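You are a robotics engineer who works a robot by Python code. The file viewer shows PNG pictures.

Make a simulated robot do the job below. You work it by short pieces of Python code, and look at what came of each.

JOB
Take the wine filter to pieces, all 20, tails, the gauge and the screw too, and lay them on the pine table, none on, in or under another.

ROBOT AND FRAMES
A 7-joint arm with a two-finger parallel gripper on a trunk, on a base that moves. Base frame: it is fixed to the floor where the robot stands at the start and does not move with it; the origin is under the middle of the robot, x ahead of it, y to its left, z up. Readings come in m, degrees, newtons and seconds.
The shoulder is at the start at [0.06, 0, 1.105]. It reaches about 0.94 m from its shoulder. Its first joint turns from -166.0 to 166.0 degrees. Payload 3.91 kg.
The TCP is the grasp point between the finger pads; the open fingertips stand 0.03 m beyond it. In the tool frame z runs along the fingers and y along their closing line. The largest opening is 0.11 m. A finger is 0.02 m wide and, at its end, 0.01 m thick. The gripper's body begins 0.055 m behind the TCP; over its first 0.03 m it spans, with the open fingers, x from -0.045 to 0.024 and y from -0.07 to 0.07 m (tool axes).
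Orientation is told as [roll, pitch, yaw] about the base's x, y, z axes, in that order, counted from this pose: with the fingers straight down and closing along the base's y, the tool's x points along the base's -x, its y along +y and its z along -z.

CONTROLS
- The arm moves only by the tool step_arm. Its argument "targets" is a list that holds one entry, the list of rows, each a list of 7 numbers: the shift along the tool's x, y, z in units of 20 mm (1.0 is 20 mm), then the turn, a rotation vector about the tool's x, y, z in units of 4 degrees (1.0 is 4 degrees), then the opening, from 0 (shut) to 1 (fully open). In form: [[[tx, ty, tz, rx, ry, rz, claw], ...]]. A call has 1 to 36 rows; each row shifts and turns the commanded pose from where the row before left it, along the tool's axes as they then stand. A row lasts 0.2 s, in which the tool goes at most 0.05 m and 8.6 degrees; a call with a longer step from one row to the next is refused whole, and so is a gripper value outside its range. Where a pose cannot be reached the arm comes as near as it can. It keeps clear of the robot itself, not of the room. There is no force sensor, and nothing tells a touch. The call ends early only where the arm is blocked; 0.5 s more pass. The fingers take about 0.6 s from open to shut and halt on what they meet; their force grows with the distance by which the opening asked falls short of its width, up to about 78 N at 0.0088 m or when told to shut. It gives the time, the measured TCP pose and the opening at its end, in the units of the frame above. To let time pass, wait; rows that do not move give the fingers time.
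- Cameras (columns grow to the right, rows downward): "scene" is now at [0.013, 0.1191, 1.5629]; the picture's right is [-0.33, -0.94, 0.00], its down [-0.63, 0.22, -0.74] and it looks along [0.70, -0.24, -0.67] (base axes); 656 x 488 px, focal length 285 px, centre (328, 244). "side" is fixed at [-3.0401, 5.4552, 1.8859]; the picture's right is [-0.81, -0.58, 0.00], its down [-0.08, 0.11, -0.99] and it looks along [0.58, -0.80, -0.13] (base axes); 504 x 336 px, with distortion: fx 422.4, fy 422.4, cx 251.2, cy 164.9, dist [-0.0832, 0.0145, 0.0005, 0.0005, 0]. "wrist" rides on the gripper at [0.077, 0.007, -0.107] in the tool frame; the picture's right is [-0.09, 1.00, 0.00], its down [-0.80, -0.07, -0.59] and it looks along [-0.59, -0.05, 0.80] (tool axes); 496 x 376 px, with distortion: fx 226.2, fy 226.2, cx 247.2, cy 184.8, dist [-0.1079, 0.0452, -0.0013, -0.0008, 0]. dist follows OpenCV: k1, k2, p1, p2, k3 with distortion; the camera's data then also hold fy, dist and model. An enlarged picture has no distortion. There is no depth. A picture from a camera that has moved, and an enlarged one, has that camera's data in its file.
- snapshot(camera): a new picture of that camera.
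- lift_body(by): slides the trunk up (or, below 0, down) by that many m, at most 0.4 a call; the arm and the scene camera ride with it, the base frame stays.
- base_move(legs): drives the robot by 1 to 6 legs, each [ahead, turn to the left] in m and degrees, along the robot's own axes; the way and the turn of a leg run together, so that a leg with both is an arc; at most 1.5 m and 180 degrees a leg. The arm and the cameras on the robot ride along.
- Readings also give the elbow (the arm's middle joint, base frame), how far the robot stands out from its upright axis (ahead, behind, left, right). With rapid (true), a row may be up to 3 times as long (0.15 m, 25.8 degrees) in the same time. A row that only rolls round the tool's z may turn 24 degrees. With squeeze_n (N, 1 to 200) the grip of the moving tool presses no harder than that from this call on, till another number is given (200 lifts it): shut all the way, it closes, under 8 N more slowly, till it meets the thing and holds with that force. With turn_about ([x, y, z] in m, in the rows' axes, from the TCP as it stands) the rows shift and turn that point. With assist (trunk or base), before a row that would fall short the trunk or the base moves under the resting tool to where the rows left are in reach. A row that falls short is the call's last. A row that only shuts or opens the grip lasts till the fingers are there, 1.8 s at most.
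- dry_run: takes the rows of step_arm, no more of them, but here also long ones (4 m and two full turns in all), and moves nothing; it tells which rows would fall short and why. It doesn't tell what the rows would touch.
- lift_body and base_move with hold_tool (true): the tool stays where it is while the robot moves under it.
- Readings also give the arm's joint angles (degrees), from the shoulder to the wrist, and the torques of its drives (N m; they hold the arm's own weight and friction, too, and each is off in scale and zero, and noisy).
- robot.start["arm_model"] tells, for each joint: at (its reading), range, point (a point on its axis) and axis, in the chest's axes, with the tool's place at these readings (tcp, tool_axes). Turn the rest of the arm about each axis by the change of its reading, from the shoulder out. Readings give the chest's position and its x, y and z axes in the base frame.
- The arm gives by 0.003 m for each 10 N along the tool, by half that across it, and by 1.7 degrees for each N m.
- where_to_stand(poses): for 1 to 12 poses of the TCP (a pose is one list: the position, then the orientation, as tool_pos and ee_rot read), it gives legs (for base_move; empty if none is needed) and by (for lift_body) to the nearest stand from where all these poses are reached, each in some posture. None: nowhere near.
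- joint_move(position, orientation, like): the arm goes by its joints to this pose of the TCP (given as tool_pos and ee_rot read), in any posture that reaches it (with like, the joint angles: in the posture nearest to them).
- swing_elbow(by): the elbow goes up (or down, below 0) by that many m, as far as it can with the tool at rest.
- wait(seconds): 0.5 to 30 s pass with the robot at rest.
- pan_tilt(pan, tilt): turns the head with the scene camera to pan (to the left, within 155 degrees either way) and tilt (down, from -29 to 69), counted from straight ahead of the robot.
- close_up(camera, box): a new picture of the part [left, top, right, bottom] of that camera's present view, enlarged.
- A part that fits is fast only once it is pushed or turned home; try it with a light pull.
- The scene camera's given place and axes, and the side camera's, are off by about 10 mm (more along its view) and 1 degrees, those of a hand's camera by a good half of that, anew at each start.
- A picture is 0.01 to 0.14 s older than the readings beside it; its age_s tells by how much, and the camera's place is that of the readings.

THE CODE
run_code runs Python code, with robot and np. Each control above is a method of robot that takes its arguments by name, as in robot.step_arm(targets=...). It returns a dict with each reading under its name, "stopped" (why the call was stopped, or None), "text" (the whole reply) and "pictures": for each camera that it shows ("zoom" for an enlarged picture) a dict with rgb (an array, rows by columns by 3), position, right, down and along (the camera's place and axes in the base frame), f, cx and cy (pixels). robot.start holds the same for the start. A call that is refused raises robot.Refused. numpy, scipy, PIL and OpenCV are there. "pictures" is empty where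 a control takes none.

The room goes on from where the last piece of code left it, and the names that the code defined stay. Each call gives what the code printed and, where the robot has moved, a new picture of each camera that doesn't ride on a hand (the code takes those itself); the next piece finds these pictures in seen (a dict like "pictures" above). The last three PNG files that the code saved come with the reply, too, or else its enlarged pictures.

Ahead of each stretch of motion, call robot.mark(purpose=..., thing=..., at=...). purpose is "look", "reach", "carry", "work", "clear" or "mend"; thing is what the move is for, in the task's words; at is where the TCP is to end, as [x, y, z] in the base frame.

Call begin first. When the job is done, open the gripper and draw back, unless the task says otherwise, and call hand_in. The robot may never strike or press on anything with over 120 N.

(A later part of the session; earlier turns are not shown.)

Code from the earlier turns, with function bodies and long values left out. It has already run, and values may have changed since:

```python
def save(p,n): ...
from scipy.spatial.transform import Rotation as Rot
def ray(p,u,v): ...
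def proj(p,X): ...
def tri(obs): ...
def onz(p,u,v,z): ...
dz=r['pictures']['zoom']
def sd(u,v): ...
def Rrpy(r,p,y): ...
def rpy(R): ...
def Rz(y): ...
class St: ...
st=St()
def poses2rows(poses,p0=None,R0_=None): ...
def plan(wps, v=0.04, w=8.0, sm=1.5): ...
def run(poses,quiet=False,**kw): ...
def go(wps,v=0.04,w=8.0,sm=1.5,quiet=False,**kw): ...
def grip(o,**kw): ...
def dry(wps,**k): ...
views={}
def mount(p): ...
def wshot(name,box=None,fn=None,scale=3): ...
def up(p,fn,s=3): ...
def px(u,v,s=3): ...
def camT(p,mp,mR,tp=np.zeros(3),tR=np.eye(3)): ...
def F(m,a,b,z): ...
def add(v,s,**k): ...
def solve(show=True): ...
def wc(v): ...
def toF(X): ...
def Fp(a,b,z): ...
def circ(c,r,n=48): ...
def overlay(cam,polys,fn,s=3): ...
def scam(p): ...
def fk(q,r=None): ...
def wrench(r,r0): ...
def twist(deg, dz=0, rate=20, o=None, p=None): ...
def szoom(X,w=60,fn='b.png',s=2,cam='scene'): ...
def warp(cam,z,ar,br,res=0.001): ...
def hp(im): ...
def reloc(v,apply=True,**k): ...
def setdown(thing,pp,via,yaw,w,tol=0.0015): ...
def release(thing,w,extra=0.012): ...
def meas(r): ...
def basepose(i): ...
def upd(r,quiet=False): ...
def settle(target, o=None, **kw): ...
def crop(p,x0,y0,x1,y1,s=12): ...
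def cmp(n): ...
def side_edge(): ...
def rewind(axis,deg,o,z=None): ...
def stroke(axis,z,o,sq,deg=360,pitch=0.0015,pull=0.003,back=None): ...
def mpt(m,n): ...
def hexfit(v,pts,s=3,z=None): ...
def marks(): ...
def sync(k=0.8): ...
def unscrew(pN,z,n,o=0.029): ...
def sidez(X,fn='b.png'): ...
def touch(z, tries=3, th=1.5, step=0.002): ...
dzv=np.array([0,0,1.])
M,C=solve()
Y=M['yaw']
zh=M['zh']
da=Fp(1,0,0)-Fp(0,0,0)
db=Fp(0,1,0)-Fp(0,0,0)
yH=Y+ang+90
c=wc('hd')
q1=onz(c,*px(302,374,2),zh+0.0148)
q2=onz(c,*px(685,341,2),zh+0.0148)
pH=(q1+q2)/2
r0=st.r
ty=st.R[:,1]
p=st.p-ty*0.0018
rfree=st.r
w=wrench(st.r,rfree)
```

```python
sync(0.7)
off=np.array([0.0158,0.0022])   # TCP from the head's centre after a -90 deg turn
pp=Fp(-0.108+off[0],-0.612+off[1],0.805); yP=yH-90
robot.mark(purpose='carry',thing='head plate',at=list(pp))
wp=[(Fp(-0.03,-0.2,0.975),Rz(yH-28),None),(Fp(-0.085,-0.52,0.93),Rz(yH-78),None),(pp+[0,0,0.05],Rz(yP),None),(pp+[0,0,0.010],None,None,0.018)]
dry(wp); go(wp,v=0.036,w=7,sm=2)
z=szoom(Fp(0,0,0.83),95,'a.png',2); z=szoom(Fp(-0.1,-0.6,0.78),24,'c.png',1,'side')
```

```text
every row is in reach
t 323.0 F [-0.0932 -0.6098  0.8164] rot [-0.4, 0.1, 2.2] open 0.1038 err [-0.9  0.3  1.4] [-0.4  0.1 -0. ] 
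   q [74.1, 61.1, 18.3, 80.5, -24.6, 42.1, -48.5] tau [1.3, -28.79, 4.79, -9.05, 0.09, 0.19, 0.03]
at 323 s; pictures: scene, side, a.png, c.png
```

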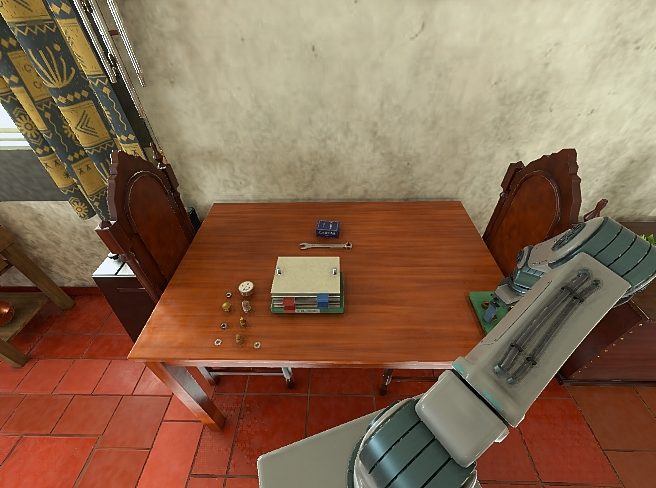

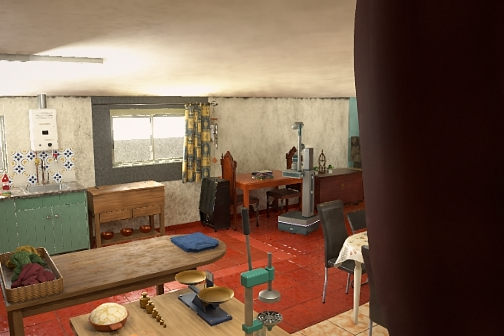

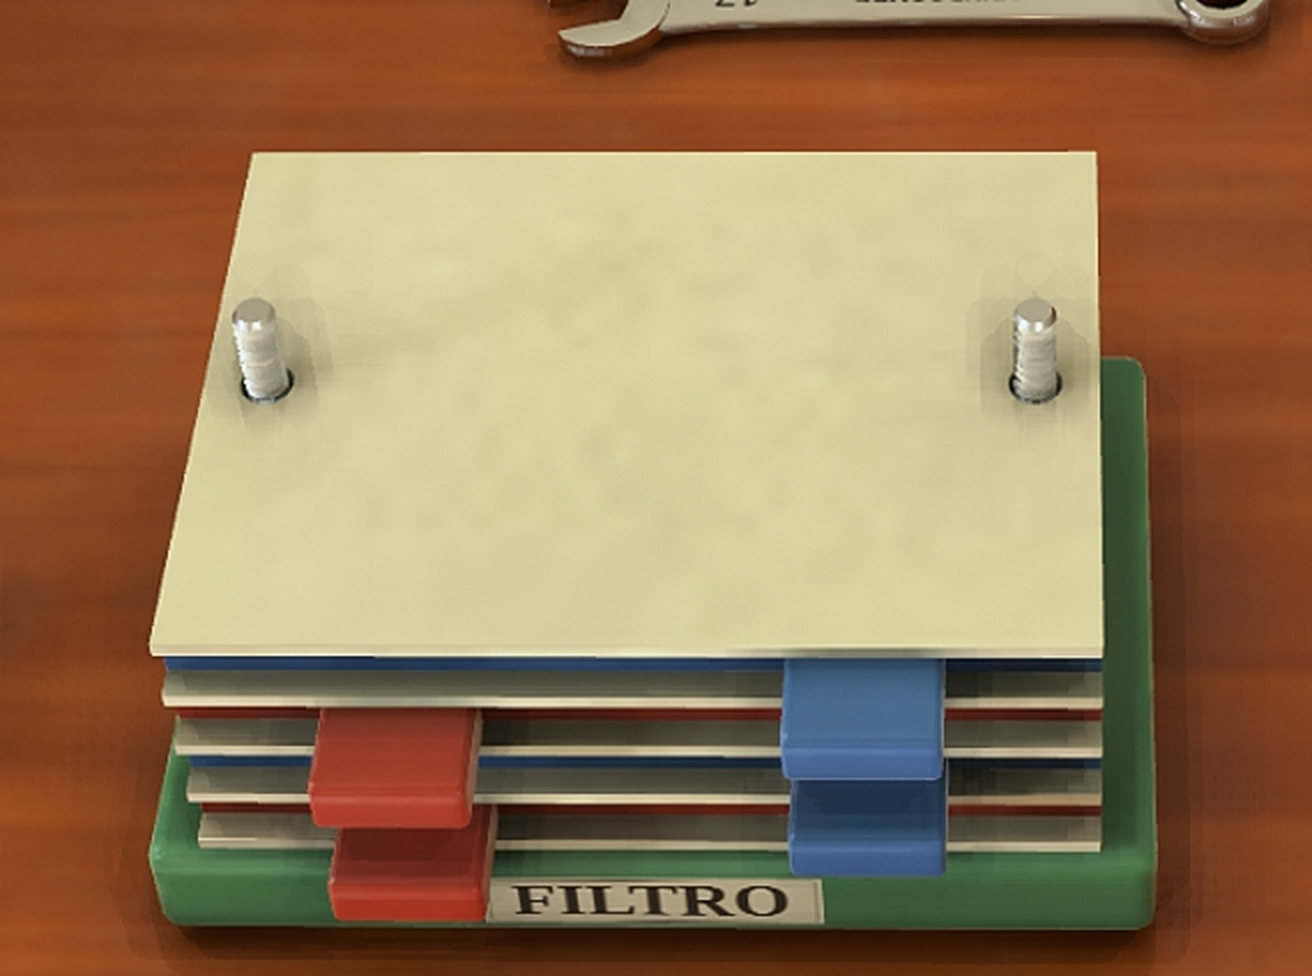

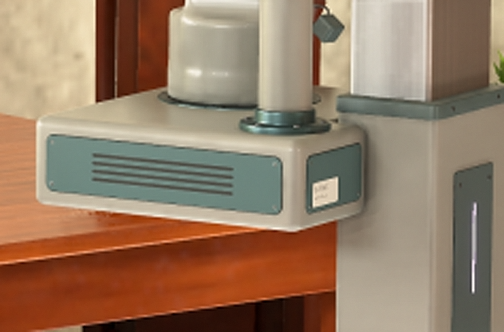

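```python
wshot('hp',[0,0,496,300],'a.png',2)
assert touch(0.8025,th=6,step=0.002)
robot.mark(purpose='clear',thing='head plate',at=list(st.p+[0,0,0.05]))
grip(0.11,quiet=True)
print(st.r['opening'])
S2=scam(robot.snapshot(camera='scene')['pictures']['scene'])
for z in (0.85,0.87,0.89): print(onz(S2,258,456,z),onz(S2,258,487,z),onz(S2,370,413,z))
for uv in [(1032,690),(1035,817),(1425,855),(1425,735)]: print(onz(dz,(uv[0]+4)/3,(uv[1]+32)/3,0.87 if uv[1]<750 else 0.79))
```

```text
t 324.1 F [-0.0946 -0.6092  0.8048] rot [0.3, 0.2, 2.1] open 0.1038 err [-2.   1.4  3.3] [ 0.3  0.2 -0.1] 
   q [74.0, 62.7, 18.2, 79.5, -24.5, 42.1, -48.8] tau [2.41, -25.41, 4.42, -8.4, 0.16, 0.39, -0.11] 
fz -5.65
t 324.7 F [-0.0945 -0.6095  0.8028] rot [0.2, 0.2, 2.2] open 0.1038 err [-2.1  1.1  3.3] [ 0.2  0.2 -0. ] 
   q [73.9, 62.8, 18.1, 79.4, -24.6, 42.1, -48.8] tau [2.75, -20.89, 4.55, -6.69, 0.5, 0.59, -0.31] 
fz -12.55
0.1101
[0.1954 0.2284 0.85  ] [0.1468 0.235  0.85  ] [ 0.1956 -0.0192  0.85  ]
[0.1903 0.2254 0.87  ] [0.1431 0.2318 0.87  ] [ 0.1906 -0.0152  0.87  ]
[0.1853 0.2223 0.89  ] [0.1395 0.2286 0.89  ] [ 0.1855 -0.0112  0.89  ]
[ 0.4    -0.1675  0.87  ]
[ 0.3611 -0.1097  0.79  ]
[ 0.0602 -0.1322  0.79  ]
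[ 0.0729 -0.1524  0.87  ]
at 325 s; pictures: scene, side, a.png
```

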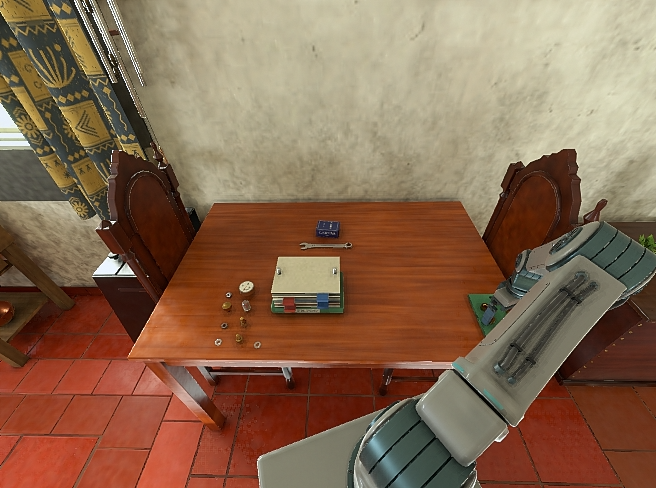

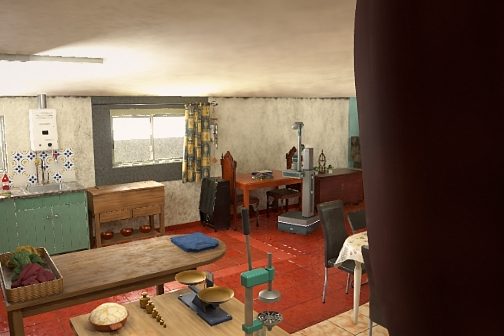

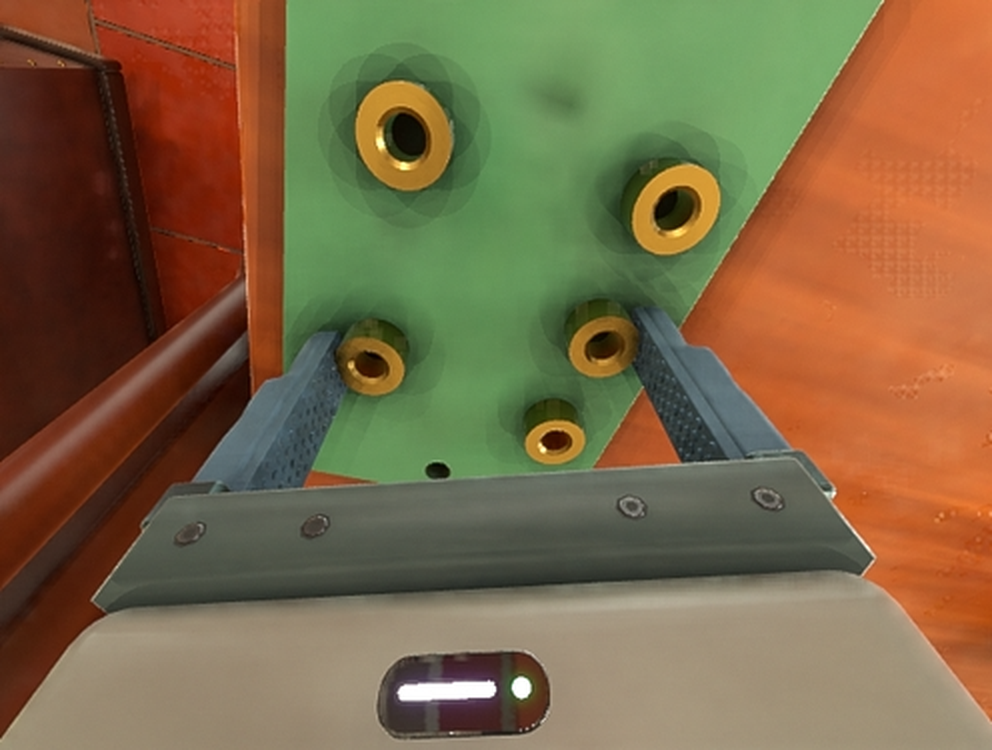

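```python
c=camT(views['r1'],C['mp'],C['mR'])
for uv in [(170,480),(802,439),(98,580),(873,541)]:
    o,d=ray(c,*px(*uv,2)); print(o+d*(0.024-o[0])/d[0])
def Rh(th,az=0):
    # fingers ahead (turned az to the left), th degrees below level, closing in the vertical plane, camera on the left
    y=np.radians(Y+az); h=np.array([np.cos(y),np.sin(y),0]); t=np.radians(th)
    z=h*np.cos(t)-dzv*np.sin(t); yy=h*np.sin(t)+dzv*np.cos(t); return np.c_[np.cross(yy,z),yy,z]
def tip(X,R): return np.array(X)-R[:,2]*0.03
zs1=0.8677+0.001-0.0015
pre=tip(Fp(-0.0765-0.03,0,zs1),Rh(0))
from scipy.spatial.transform import Slerp
def mix(A,B,k): return Slerp([0,1],Rot.from_matrix([A,B]))(k).as_matrix()
wp=[(st.p+[0,0,0.03],None,None,0.015),(Fp(-0.09,-0.56,0.92),mix(st.R,Rh(0),0.1),0.06),(Fp(-0.13,-0.25,0.95),mix(st.R,Rh(0),0.55),0.02),(pre+[0,0,0.02]-db*0.04,Rh(0),0.009),(pre,None,None,0.02)]
dry(wp)
print(rpy(Rh(0)))
for nm,X,R in [('B3',Fp(0.22,-0.53,0.77),Rh(42,-5)),('A3',Fp(0.22,-0.29,0.77),Rh(42)),('D',Fp(0.22,0.19,0.77),Rh(42,10)),('C2',Fp(0.05,0.39,0.77),Rh(42,10))]:
    p=tip(X,R); w=p-R[:,2]*0.205; print(nm,np.linalg.norm(w-[0.06,0,1.105]),np.linalg.norm(w-[0.06,0,1.0]),robot.where_to_stand(poses=[[*map(float,p),*map(float,rpy(R))]])['text'])
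```

```text
[ 0.024  -0.0512 -0.0562]
[ 0.024   0.053  -0.0558]
[ 0.024  -0.0512 -0.0738]
[ 0.024   0.0522 -0.0741]
would fall short: row 14, 15, 16, 17, 18, 19, 20, 21, 22, 23 (row 14: joint 4 at its end (1 is at the shoulder); short by 0.008 m and 2.0 degrees; another posture of the arm reaches the last pose; with assist the robot looks for a place from which the rows are in reach)
[  90.        0.     -109.1874]
B3 0.6827035139440987 0.6631596213397117 legs: [[0.0, -45.0], [0.1061, 0.0], [0.0, 45.0]]
by: 0.0
A3 0.6095782757550576 0.5876072410176024 legs: []
by: -0.1
D 0.7002951523168599 0.6812561161430433 legs: [[0.15, 0.0]]
by: 0.0
C2 0.7101399560795939 0.6913720797403792 legs: [[0.0, 63.4], [0.1677, 0.0], [0.0, -63.4]]
by: 0.0
at 325 s; pictures: scene, side
```

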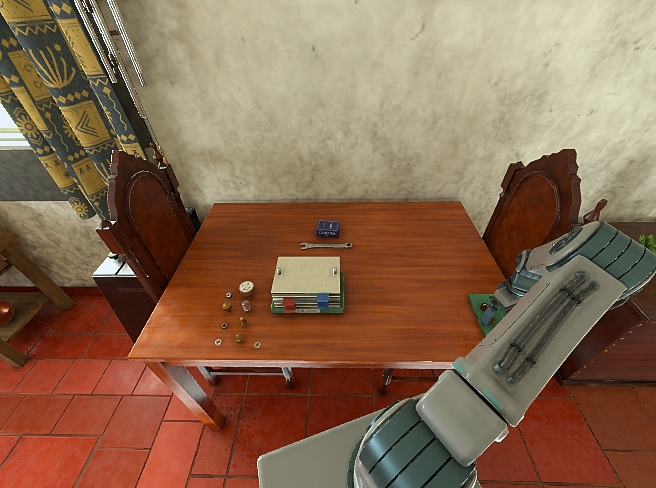

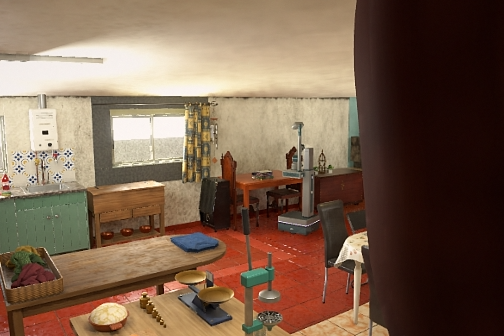

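```python
def sim(poses,q=None,show=4):
    q=np.array(st.r['joint angles'] if q is None else q,float); ch=np.array(st.r['chest position']); out=[]
    for p,R,o in poses:
        for it in range(12):
            t,Q,J,pt=fk(q); e=np.r_[p-ch-t,Rot.from_matrix(R@Q.T).as_rotvec()]
            q=q+np.degrees(J.T@np.linalg.solve(J@J.T+1e-4*np.eye(6),e))*0.7
        out.append(q.copy())
    out=np.array(out); print('min',out.min(0).round(),'max',out.max(0).round(),'end',out[-1].round(),'maxstep',np.abs(np.diff(out,axis=0)).max().round(),'elbow',toF(pt[3]+ch)); return out
for nm,wp in {
'a':[(st.p+[0,0,0.03],None,None,0.015),(Fp(-0.08,-0.56,0.92),mix(st.R,Rh(0),0.1),0.06),(Fp(-0.07,-0.25,0.96),mix(st.R,Rh(0),0.35),0.02),(Fp(-0.12,-0.03,0.94),mix(st.R,Rh(0),0.7),0.009),(pre,Rh(0),None,0.02)],
'b':[(st.p+[0,0,0.03],None,None,0.015),(Fp(-0.07,-0.56,0.90),mix(st.R,Rh(0),0.1),0.06),(Fp(-0.09,-0.3,0.89),mix(st.R,Rh(0),0.55),0.02),(Fp(-0.14,-0.1,0.875),mix(st.R,Rh(0),0.85),0.009),(pre,Rh(0),None,0.02)]}.items():
    print(nm); dry(wp); o=sim(plan(wp)); print(o[::3].round())
```

```text
a
would fall short: row 17, 18, 19, 20, 21, 22, 23, 24, 25 (row 17: joint 4 at its end (1 is at the shoulder); short by 0.004 m and 1.0 degrees; another posture of the arm reaches the last pose; with assist the robot looks for a place from which the rows are in reach)
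min [  47.   38.   18.   79.  -39. -116.  -49.] max [ 86. 114.  69. 150.  19.  47.   7.] end [  47.  114.   55.  134.  -39. -116.    7.] maxstep 17.0 elbow [-0.215  -0.3227  0.9287]
[[  74.   63.   18.   79.  -24.   42.  -49.]
 [  77.   55.   23.   84.  -19.   46.  -48.]
 [  80.   45.   30.   97.   -8.   41.  -41.]
 [  81.   40.   38.  113.    2.   28.  -34.]
 [  82.   38.   50.  126.   14.   11.  -28.]
 [  85.   57.   68.  143.   18.  -28.  -22.]
 [  65.   83.   67.  150.    4.  -77.  -10.]
 [  54.  103.   57.  144.  -23. -103.   -0.]
 [  47.  114.   55.  134.  -39. -116.    7.]]
b
would fall short: row 16, 17, 18, 19, 21 (row 16: joint 4 at its end (1 is at the shoulder); short by 0.014 m and 3.0 degrees; another posture of the arm reaches the last pose; with assist the robot looks for a place from which the rows are in reach)
min [ 74.  50.  18.  79. -62. -69. -49.] max [108. 159.  64. 149.  13.  46. -30.] end [ 98. 159.  45. 134. -62. -69. -30.] maxstep 12.0 elbow [-0.4817 -0.2959  0.7379]
[[ 74.  63.  18.  79. -24.  42. -49.]
 [ 76.  56.  23.  83. -19.  46. -47.]
 [ 84.  50.  33.  98.  -5.  37. -42.]
 [ 96.  54.  47. 117.   9.  16. -41.]
 [106.  75.  62. 134.  12. -14. -41.]
 [107. 109.  61. 147.  -7. -48. -40.]
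 [103. 138.  48. 146. -37. -65. -38.]
 [ 99. 153.  45. 138. -55. -69. -33.]]
at 325 s; pictures: scene, side
```

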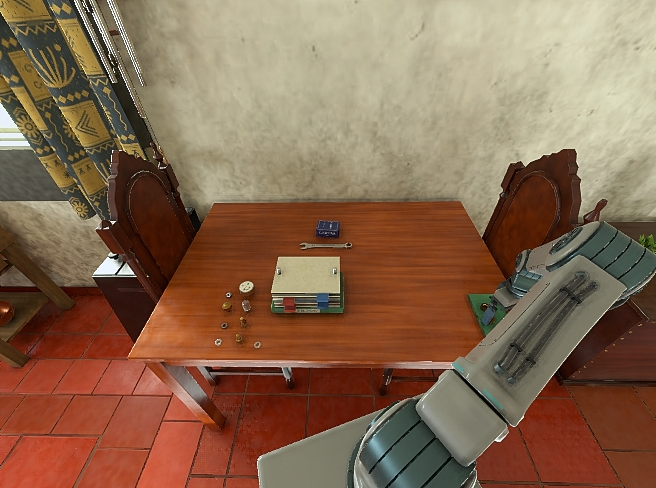

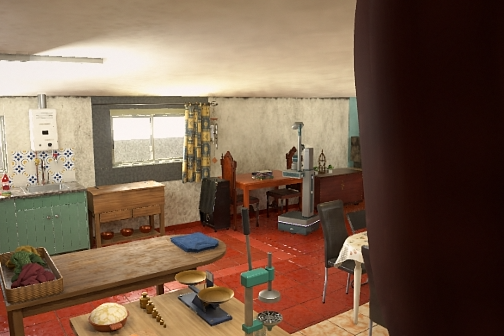

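```python
RS=Rh(0,90)
pre=tip(Fp(-0.081,-0.1044-0.025,zs1),RS)
wp=[(st.p+[0,0,0.03],None,None,0.015),(Fp(-0.09,-0.56,0.91),mix(st.R,RS,0.08),0.08),(Fp(-0.085,-0.33,0.92),mix(st.R,RS,0.7),0.02),(pre-db*0.04+dzv*0.005,RS,0.009),(pre,None,None,0.02)]
dry(wp); o=sim(plan(wp)); print(o[::3].round())
for nm,X,R in [('R3a',Fp(0.26,-0.2,0.77),Rh(42,0)),('R3c',Fp(0.26,-0.53,0.77),Rh(42,0)),('R2',Fp(0.03,-0.53,0.77),Rh(42,0))]:
    w2=wp+[(pre+db*0.045,None,None),(pre+db*0.045+dzv*0.06,None,None),(tip(X,R)+dzv*0.12,Rh(15,0),None),(tip(X,R),R,None)]; print(nm); dry(w2); sim(plan(w2))
```

```text
every row is in reach
min [ 74.  52.  18.  79. -24.  42. -50.] max [ 81.  86.  48.  98.  28.  72. -45.] end [ 77.  86.  48.  98.  28.  62. -50.] maxstep 6.0 elbow [-0.3018 -0.5007  1.105 ]
[[ 74.  63.  18.  79. -24.  42. -49.]
 [ 75.  56.  22.  83. -21.  49. -49.]
 [ 78.  53.  29.  84. -10.  62. -49.]
 [ 80.  58.  36.  87.   3.  70. -46.]
 [ 81.  67.  42.  92.  16.  72. -45.]
 [ 79.  83.  46.  96.  25.  67. -48.]
 [ 77.  86.  48.  98.  28.  62. -50.]]
R3a
every row is in reach
min [ 51.  52.  18.  71. -24. -57. -70.] max [ 83. 131. 119. 106.  55.  72. -45.] end [ 51. 125. 117.  71.  24. -57. -58.] maxstep 15.0 elbow [-0.2392 -0.333   0.8974]
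R3c
every row is in reach
min [ 47.  52.  -1.  32. -24.   1. -58.] max [ 87.  94.  73. 106.  70.  72.  16.] end [47. 89. -1. 32. 58. 26. 16.] maxstep 26.0 elbow [-0.1947 -0.3754  1.0741]
R2
every row is in reach
min [ 74.  52.  18.  79. -24. -34. -73.] max [118. 113.  87. 112.  60.  72. -45.] end [109. 106.  79.  97.  59. -34. -71.] maxstep 12.0 elbow [-0.4896 -0.5575  0.992 ]
at 325 s; pictures: scene, side
```

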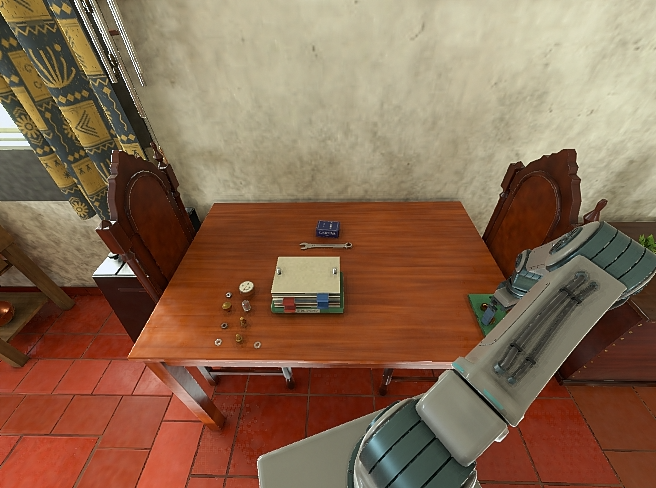

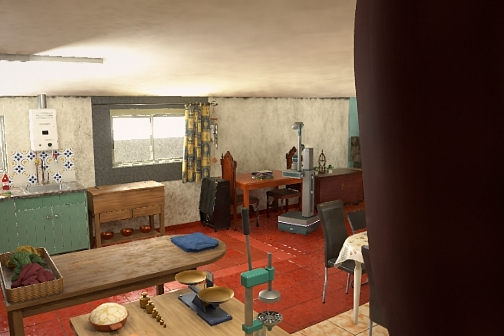

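```python
robot.mark(purpose='reach',thing='first filter sheet',at=list(pre+db*0.043))
sync(0.3)
wp=[(st.p+[0,0,0.035],None,None,0.015),(Fp(-0.09,-0.57,0.91),mix(st.R,RS,0.08),0.08),(Fp(-0.085,-0.33,0.92),mix(st.R,RS,0.7),0.02),(pre-db*0.04+dzv*0.005,RS,0.008),(pre,None,None,0.02)]
go(wp)
def box(a0,a1,b0,b1,z): return [Fp(a0,b0,z),Fp(a1,b0,z),Fp(a1,b1,z),Fp(a0,b1,z),Fp(a0,b0,z)]
def stack(k0=0):
    pl=[]
    for k in range(k0,5):
        z=M['z1']-k*M['dzs']; pl+=[box(-M['Pa'],M['Pa'],-M['Pb'],M['Pb'],z)[:2],[Fp(-M['Pa'],-M['Pb'],z),Fp(-M['Pa'],M['Pb'],z)],[Fp(-M['Ha'],-M['Hb'],z-0.003),Fp(-M['Ha'],-M['Hb'],z-0.018)]]
    return pl
wshot('p1',[175,95,325,205]); overlay(wc('p1'),stack(),'a.png',3); z=szoom(st.mp,26,'c.png',2,'side')
```

```text
t 329.6 F [-0.0806 -0.1592  0.8668] rot [89.8, -0.1, -19.2] open 0.0083 err [ 0.4  0.  -0.4] [-0.2 -0.  -0. ] 
   q [77.0, 86.5, 47.8, 98.3, 26.8, 61.4, -49.9] tau [1.79, -19.93, 8.99, -1.18, 0.95, 0.78, -0.01]
at 330 s; pictures: scene, side, a.png, c.png
```

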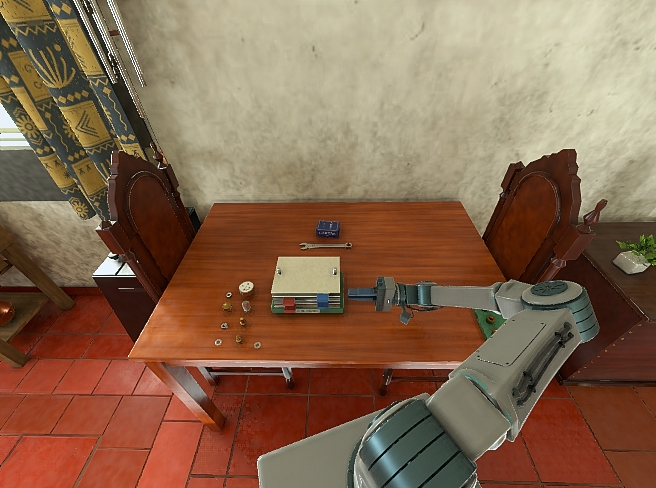

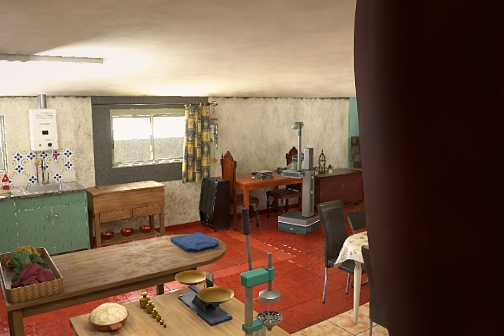

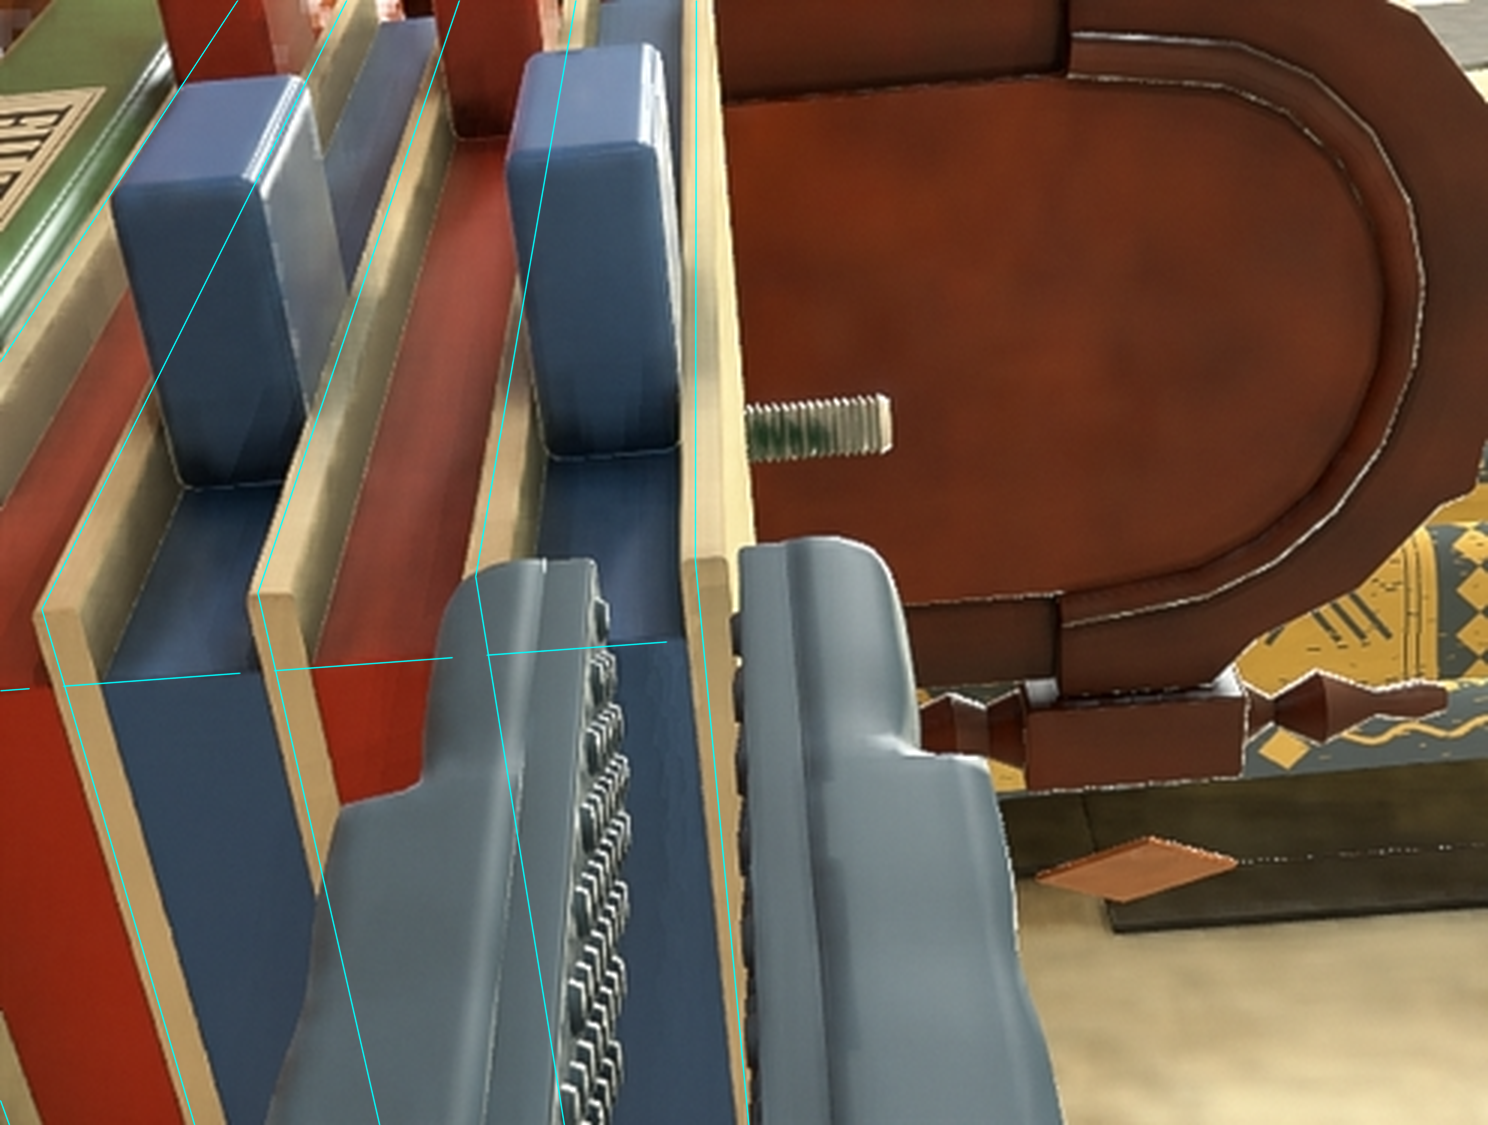

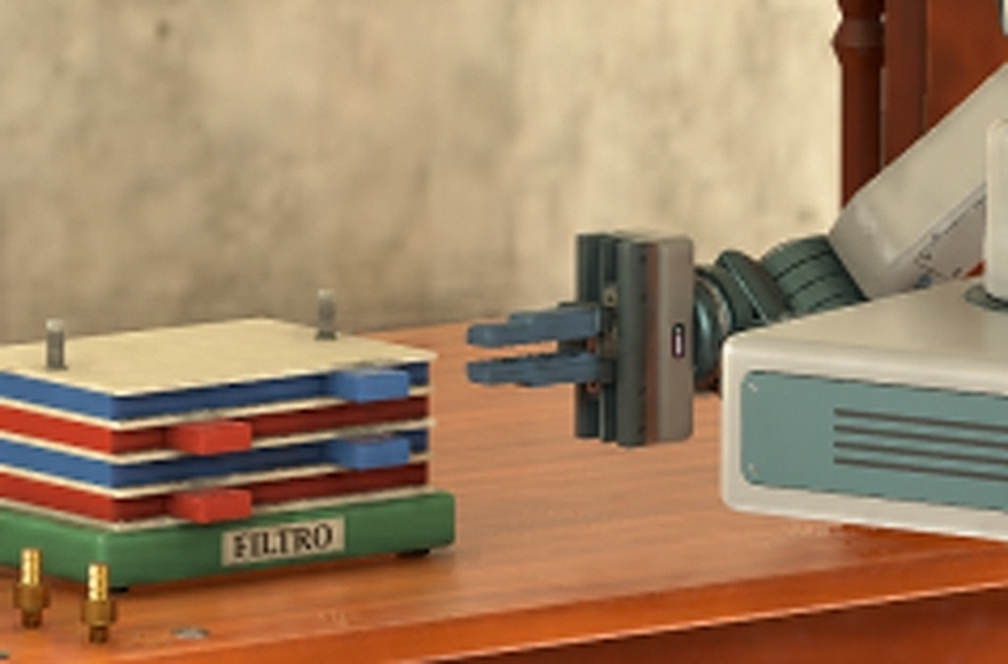

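```python
c=wc('p1')
def onplane(c,uv,ax,val,s=3):
    o,d=ray(c,*px(*uv,s)); o=toF(o); d=toF(d+Fp(0,0,0)); return o+d*(val-o[ax])/d[ax]
for nm,uv in [('s1 bot',(681,562)),('s1 top',(726,558)),('s2top',(515,575)),('s3 bot',(247,595)),('s3 top',(293,592)),('s4 bot',(33,611)),('s4 top',(78,608)),('platecorner',(350,665)),('tab out',(510,155)),('tab out top',(650,145))]: print(nm,onplane(c,uv,1,-0.1044) if 'tab' not in nm else onplane(c,uv,1,-0.075))
print('tabroot',onplane(c,(555,458),0,-0.0692),onplane(c,(676,447),0,-0.0692))
sync(1.0)
pS=tip(Fp(-0.0803,-0.1044+0.019,0.8684),RS); r0=st.r
go([(pS-db*0.028,None,None,0.008),(pS,None,None,0.008)],sm=1); print(wrench(st.r,r0),toF(st.mp)-toF(pS))
wshot('t',[200,115,290,185],'a.png',2);
```

```text
s1 bot [-0.0764 -0.1044  0.8666]
s1 top [-0.0764 -0.1044  0.8703]
s2top [-0.0763 -0.1044  0.8531]
s3 bot [-0.0763 -0.1044  0.8311]
s3 top [-0.0763 -0.1044  0.8349]
s4 bot [-0.0763 -0.1044  0.8134]
s4 top [-0.0763 -0.1044  0.8171]
platecorner [-0.0692 -0.1044  0.8383]
tab out [-0.1009 -0.075   0.854 ]
tab out top [-0.1008 -0.075   0.866 ]
tabroot [-0.0692 -0.0668  0.8535] [-0.0692 -0.0664  0.8653]
t 331.4 F [-0.0818 -0.1153  0.8694] rot [89.7, -0.1, -19.2] open 0.0083 err [-1.4  0.6  1. ] [-0.3  0.  -0. ] 
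   q [74.5, 87.5, 49.6, 101.6, 28.7, 55.4, -51.3] tau [1.21, -18.78, 9.42, -1.06, 0.89, 0.84, 0.03] 
[ 1.93  0.83 -1.85  0.43 -0.12  0.37] [-0.0015  0.0001  0.001 ]
at 331 s; pictures: scene, side, a.png
```

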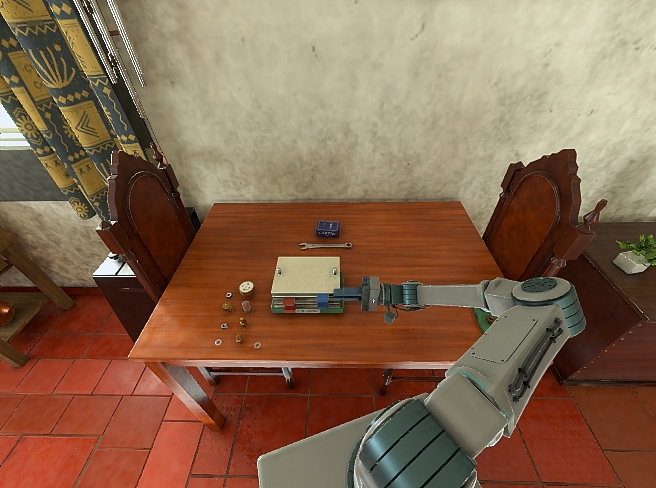

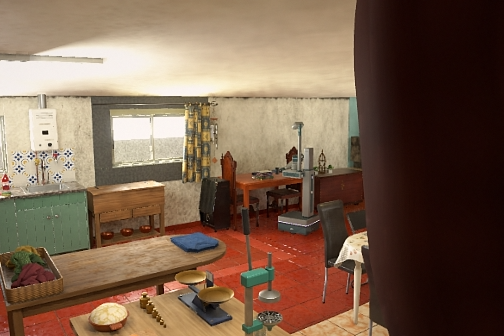

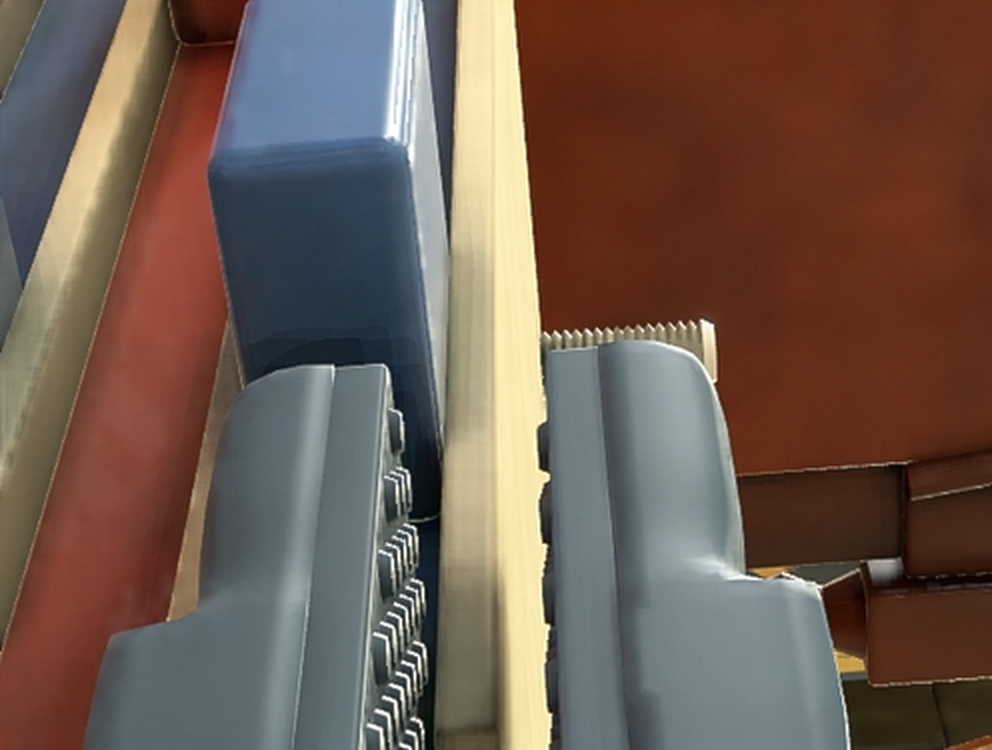

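```python
p=st.p+da*0.002+db*0.003-dzv*0.0006
run([(p,RS,0.008),(p,RS,0.008),(p,RS,0)],squeeze_n=70); rfree=st.r
robot.mark(purpose='carry',thing='first filter sheet',at=list(tip(Fp(0.25,-0.53,0.78),Rh(42))))
go([(st.p+dzv*0.012,None,None,0.004)],sm=1); print(wrench(st.r,rfree))
wshot('t',[130,20,370,200],'a.png',2); z=szoom(Fp(0,0,0.86),20,'c.png',2,'side')
```

```text
t 332.3 F [-0.0788 -0.1125  0.8693] rot [89.8, -0.1, -19.2] open 0.003 err [-0.5  0.1  1.5] [-0.2 -0.  -0. ] 
   q [74.1, 87.7, 49.8, 101.2, 28.9, 55.3, -51.2] tau [1.73, -18.48, 9.11, -0.86, 0.76, 0.96, 0.01] 
t 333.6 F [-0.0801 -0.113   0.881 ] rot [89.7, 0.0, -19.3] open 0.003 err [-1.9 -0.   1.2] [-0.3  0.1 -0.1] 
   q [74.5, 86.3, 50.4, 102.4, 29.4, 54.9, -50.6] tau [1.19, -18.75, 9.62, -0.89, 0.82, 1.05, 0.01] 
[ 1.4   0.24  0.68 -0.04  0.02  0.27]
at 334 s; pictures: scene, side, a.png, c.png
```

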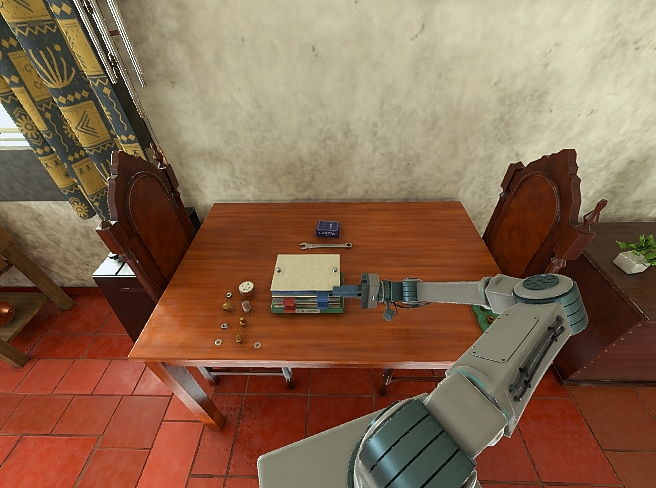

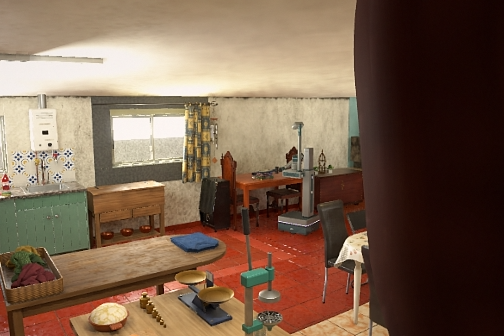

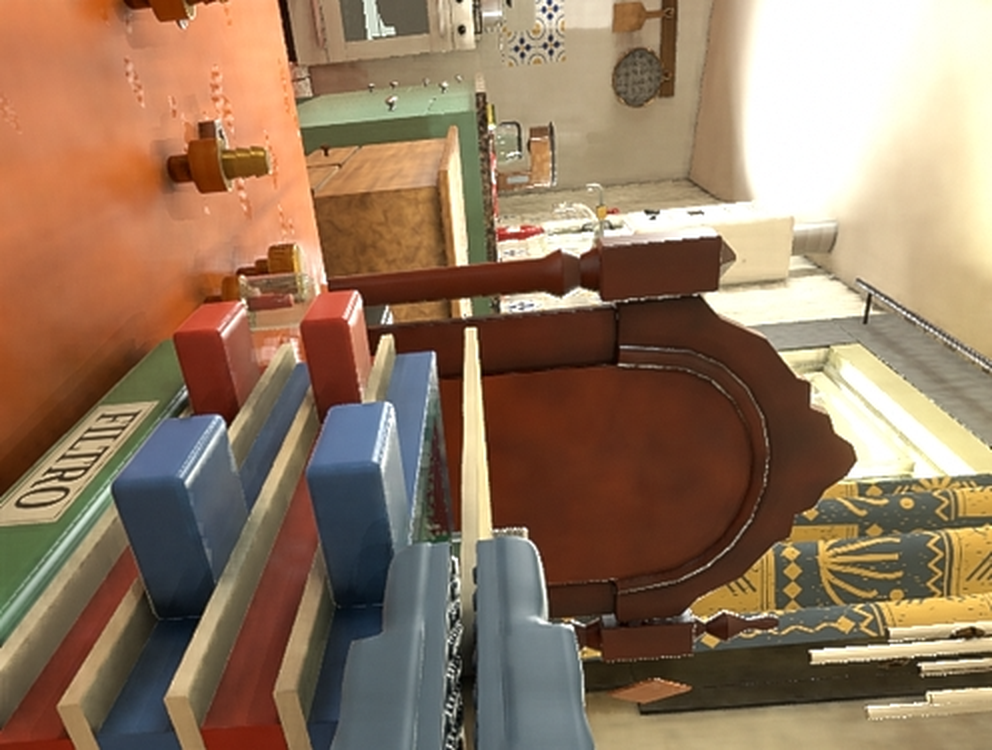

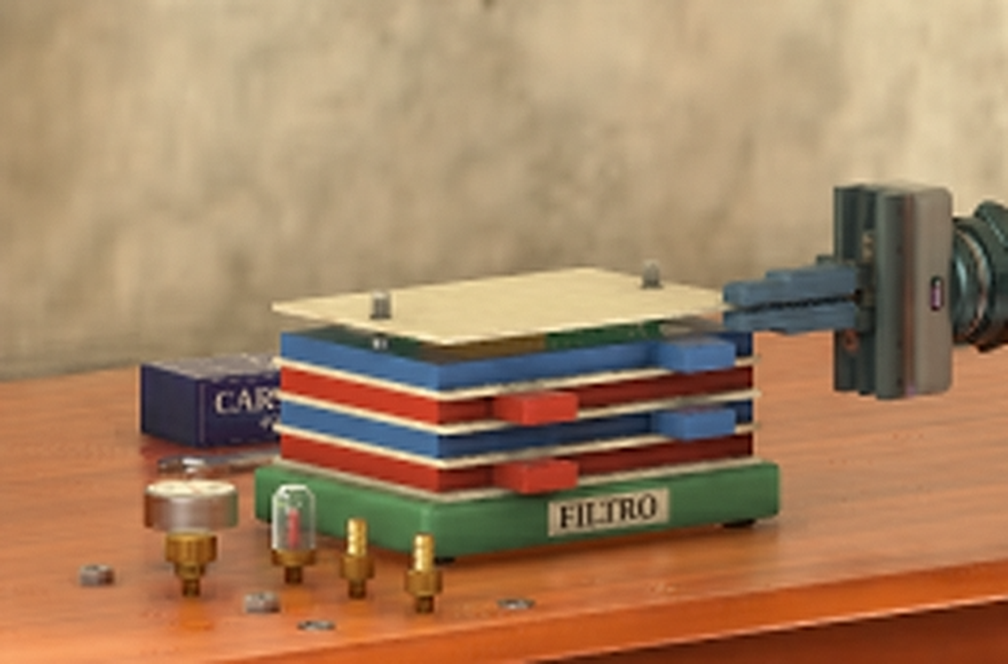

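```python
ZT=0.761
def laypose(N,az,al,th,o,d,L=0.209,lift=0):
    # N: where the gripped edge comes to lie (a,b); al: slope of the sheet; th: slope of the fingers; d: depth of the grip
    R=Rh(th,az); h=Rh(0,az)[:,2]; a=np.radians(al)
    c=Fp(*N,ZT)+h*L*(1-np.cos(a))+dzv*(L*np.sin(a)+lift)
    return c+R[:,2]*(d-0.03)+R[:,1]*max(o,0.0035)/2,R,o
def corners(p,R,d=0.022,L=0.209,Wd=0.153,x0=-0.0025):
    return np.array([toF(p+R@[x,0,0.03-d+z]) for x in(x0,x0-Wd) for z in(0,L)])
N=(0.215,-0.527); az=0
P0=laypose(N,az,15,15,0,0.022)
go([(st.p+dzv*0.02,None,None,0.006),(st.p+dzv*0.04,None,None,0.012)],sm=1)
wp=[(st.p+dzv*0.02+da*0.02,Rh(1,84),None),(Fp(0.08,-0.34,0.94),Rh(9,35),None),(P0[0]+dzv*0.07+db*0.02,Rh(14,4),None),(P0[0]+dzv*0.035,P0[1],None),(P0[0]+dzv*0.008,None,None,0.015)]
ps=plan(wp,v=0.035,w=7,sm=2); cs=np.array([corners(p,R) for p,R,o in ps]); print(cs[:,:,1].min(),cs[:,:,2].min(1).round(3))
full=wp+[laypose(N,az,15,15,0.03,0.022),laypose(N,az,7,42,0.03,0.022)]
dry(full,v=0.035,w=7,sm=2); o=sim(plan(full,v=0.035,w=7,sm=2)); print(o[::2].round())
```

```text
t 335.3 F [-0.0782 -0.1121  0.9215] rot [89.7, 0.0, -19.3] open 0.003 err [0.2 0.3 1.7] [-0.3  0.1 -0.1] 
   q [75.7, 82.0, 53.1, 105.7, 31.4, 54.3, -48.5] tau [1.38, -18.33, 9.83, -1.58, 0.87, 1.02, 0.01] 
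-0.6825 [0.924 0.93  0.931 0.926 0.922 0.918 0.914 0.911 0.907 0.901 0.89  0.879 0.868 0.857 0.847 0.83  0.807 0.786 0.775 0.771]
every row is in reach
min [ 50.  81.   4.  45.  32.  -1. -66.] max [ 93. 107.  83. 107.  71.  53.   5.] end [50. 82.  4. 45. 62. 21.  5.] maxstep 25.0 elbow [-0.1998 -0.3865  1.1199]
[[ 76.  82.  54. 106.  32.  53. -49.]
 [ 81.  81.  56. 107.  38.  46. -49.]
 [ 86.  81.  58. 106.  42.  40. -50.]
 [ 90.  82.  60. 103.  47.  32. -52.]
 [ 93.  84.  64. 100.  52.  23. -55.]
 [ 92.  89.  68.  94.  55.  15. -58.]
 [ 90.  93.  71.  85.  57.   9. -60.]
 [ 86.  98.  76.  73.  58.   3. -62.]
 [ 81. 104.  82.  62.  56.  -1. -65.]
 [ 80. 107.  83.  58.  55.   0. -66.]
 [ 76.  99.  69.  56.  62.   1. -58.]
 [ 58.  83.  22.  50.  69.  14. -18.]
 [ 50.  82.   4.  45.  62.  21.   5.]]
at 335 s; pictures: scene, side
```

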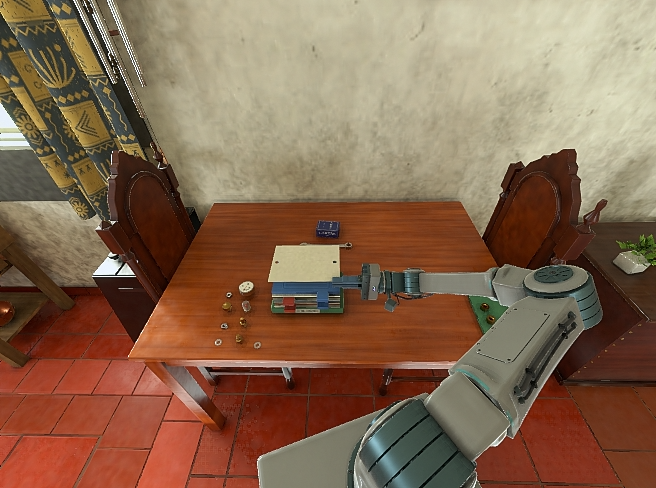

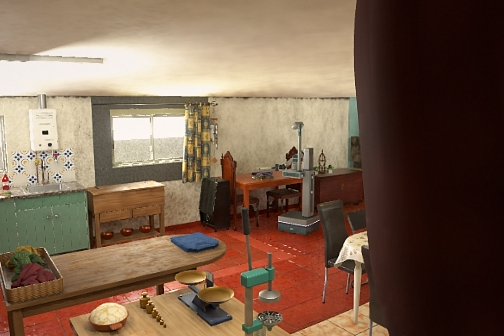

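```python
P0=laypose(N,az,28,28,0,0.022)
wp=[(st.p+dzv*0.025+da*0.02,Rh(2,84),None),(Fp(0.08,-0.34,0.985),Rh(18,35),None),(P0[0]+dzv*0.06+db*0.02,Rh(27,4),None),(P0[0]+dzv*0.03,P0[1],None),(P0[0]+dzv*0.006,None,None,0.015)]
ps=plan(wp,v=0.035,w=6,sm=2); cs=np.array([corners(p,R) for p,R,o in ps]); print(cs[:,:,1].min(),cs[:,:,2].min(1).round(3))
full=wp+[laypose(N,az,28,28,0.03,0.022),laypose(N,az,7,42,0.03,0.022)]
dry(full,v=0.035,w=6,sm=2); o=sim(plan(full,v=0.035,w=6,sm=2)); print(o[::3].round())
if np.abs(np.diff(o,axis=0)).max()<14:
    sync(0.7); go(wp,v=0.035,w=6,sm=2)
    wshot('t',[60,0,440,280],'a.png',2); szoom(Fp(0.3,-0.58,0.8),130,'b.png',2)
```

```text
-0.6825000000000002 [0.924 0.931 0.933 0.93  0.926 0.923 0.921 0.919 0.918 0.917 0.911 0.898 0.884 0.87  0.856 0.843 0.828 0.806 0.784 0.773 0.769]
every row is in reach
min [ 51.  72.   8.  45.  32.   7. -48.] max [ 90.  82.  62. 108.  62.  53.   7.] end [51. 82.  8. 45. 57. 20.  7.] maxstep 12.0 elbow [-0.2034 -0.3927  1.1191]
[[ 76.  82.  54. 106.  32.  53. -48.]
 [ 82.  77.  57. 108.  39.  43. -47.]
 [ 88.  74.  59. 107.  46.  33. -46.]
 [ 90.  72.  62. 103.  52.  22. -45.]
 [ 87.  73.  61.  93.  56.  13. -42.]
 [ 78.  75.  54.  76.  59.   9. -35.]
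 [ 67.  79.  41.  57.  62.   8. -24.]
 [ 62.  81.  32.  51.  62.  11. -17.]
 [ 51.  82.   8.  45.  57.  20.   7.]]
t 340.0 F [ 0.2298 -0.5243  0.8705] rot [62.2, 0.2, -109.2] open 0.003 err [-2.3  3.7  0.1] [ 0.1 -0.3 -0. ] 
   q [68.5, 83.3, 46.4, 56.1, 59.9, 5.3, -28.7] tau [1.12, -26.97, 8.1, -7.05, 0.17, 0.48, -0.04]
at 340 s; pictures: scene, side, a.png, b.png
```

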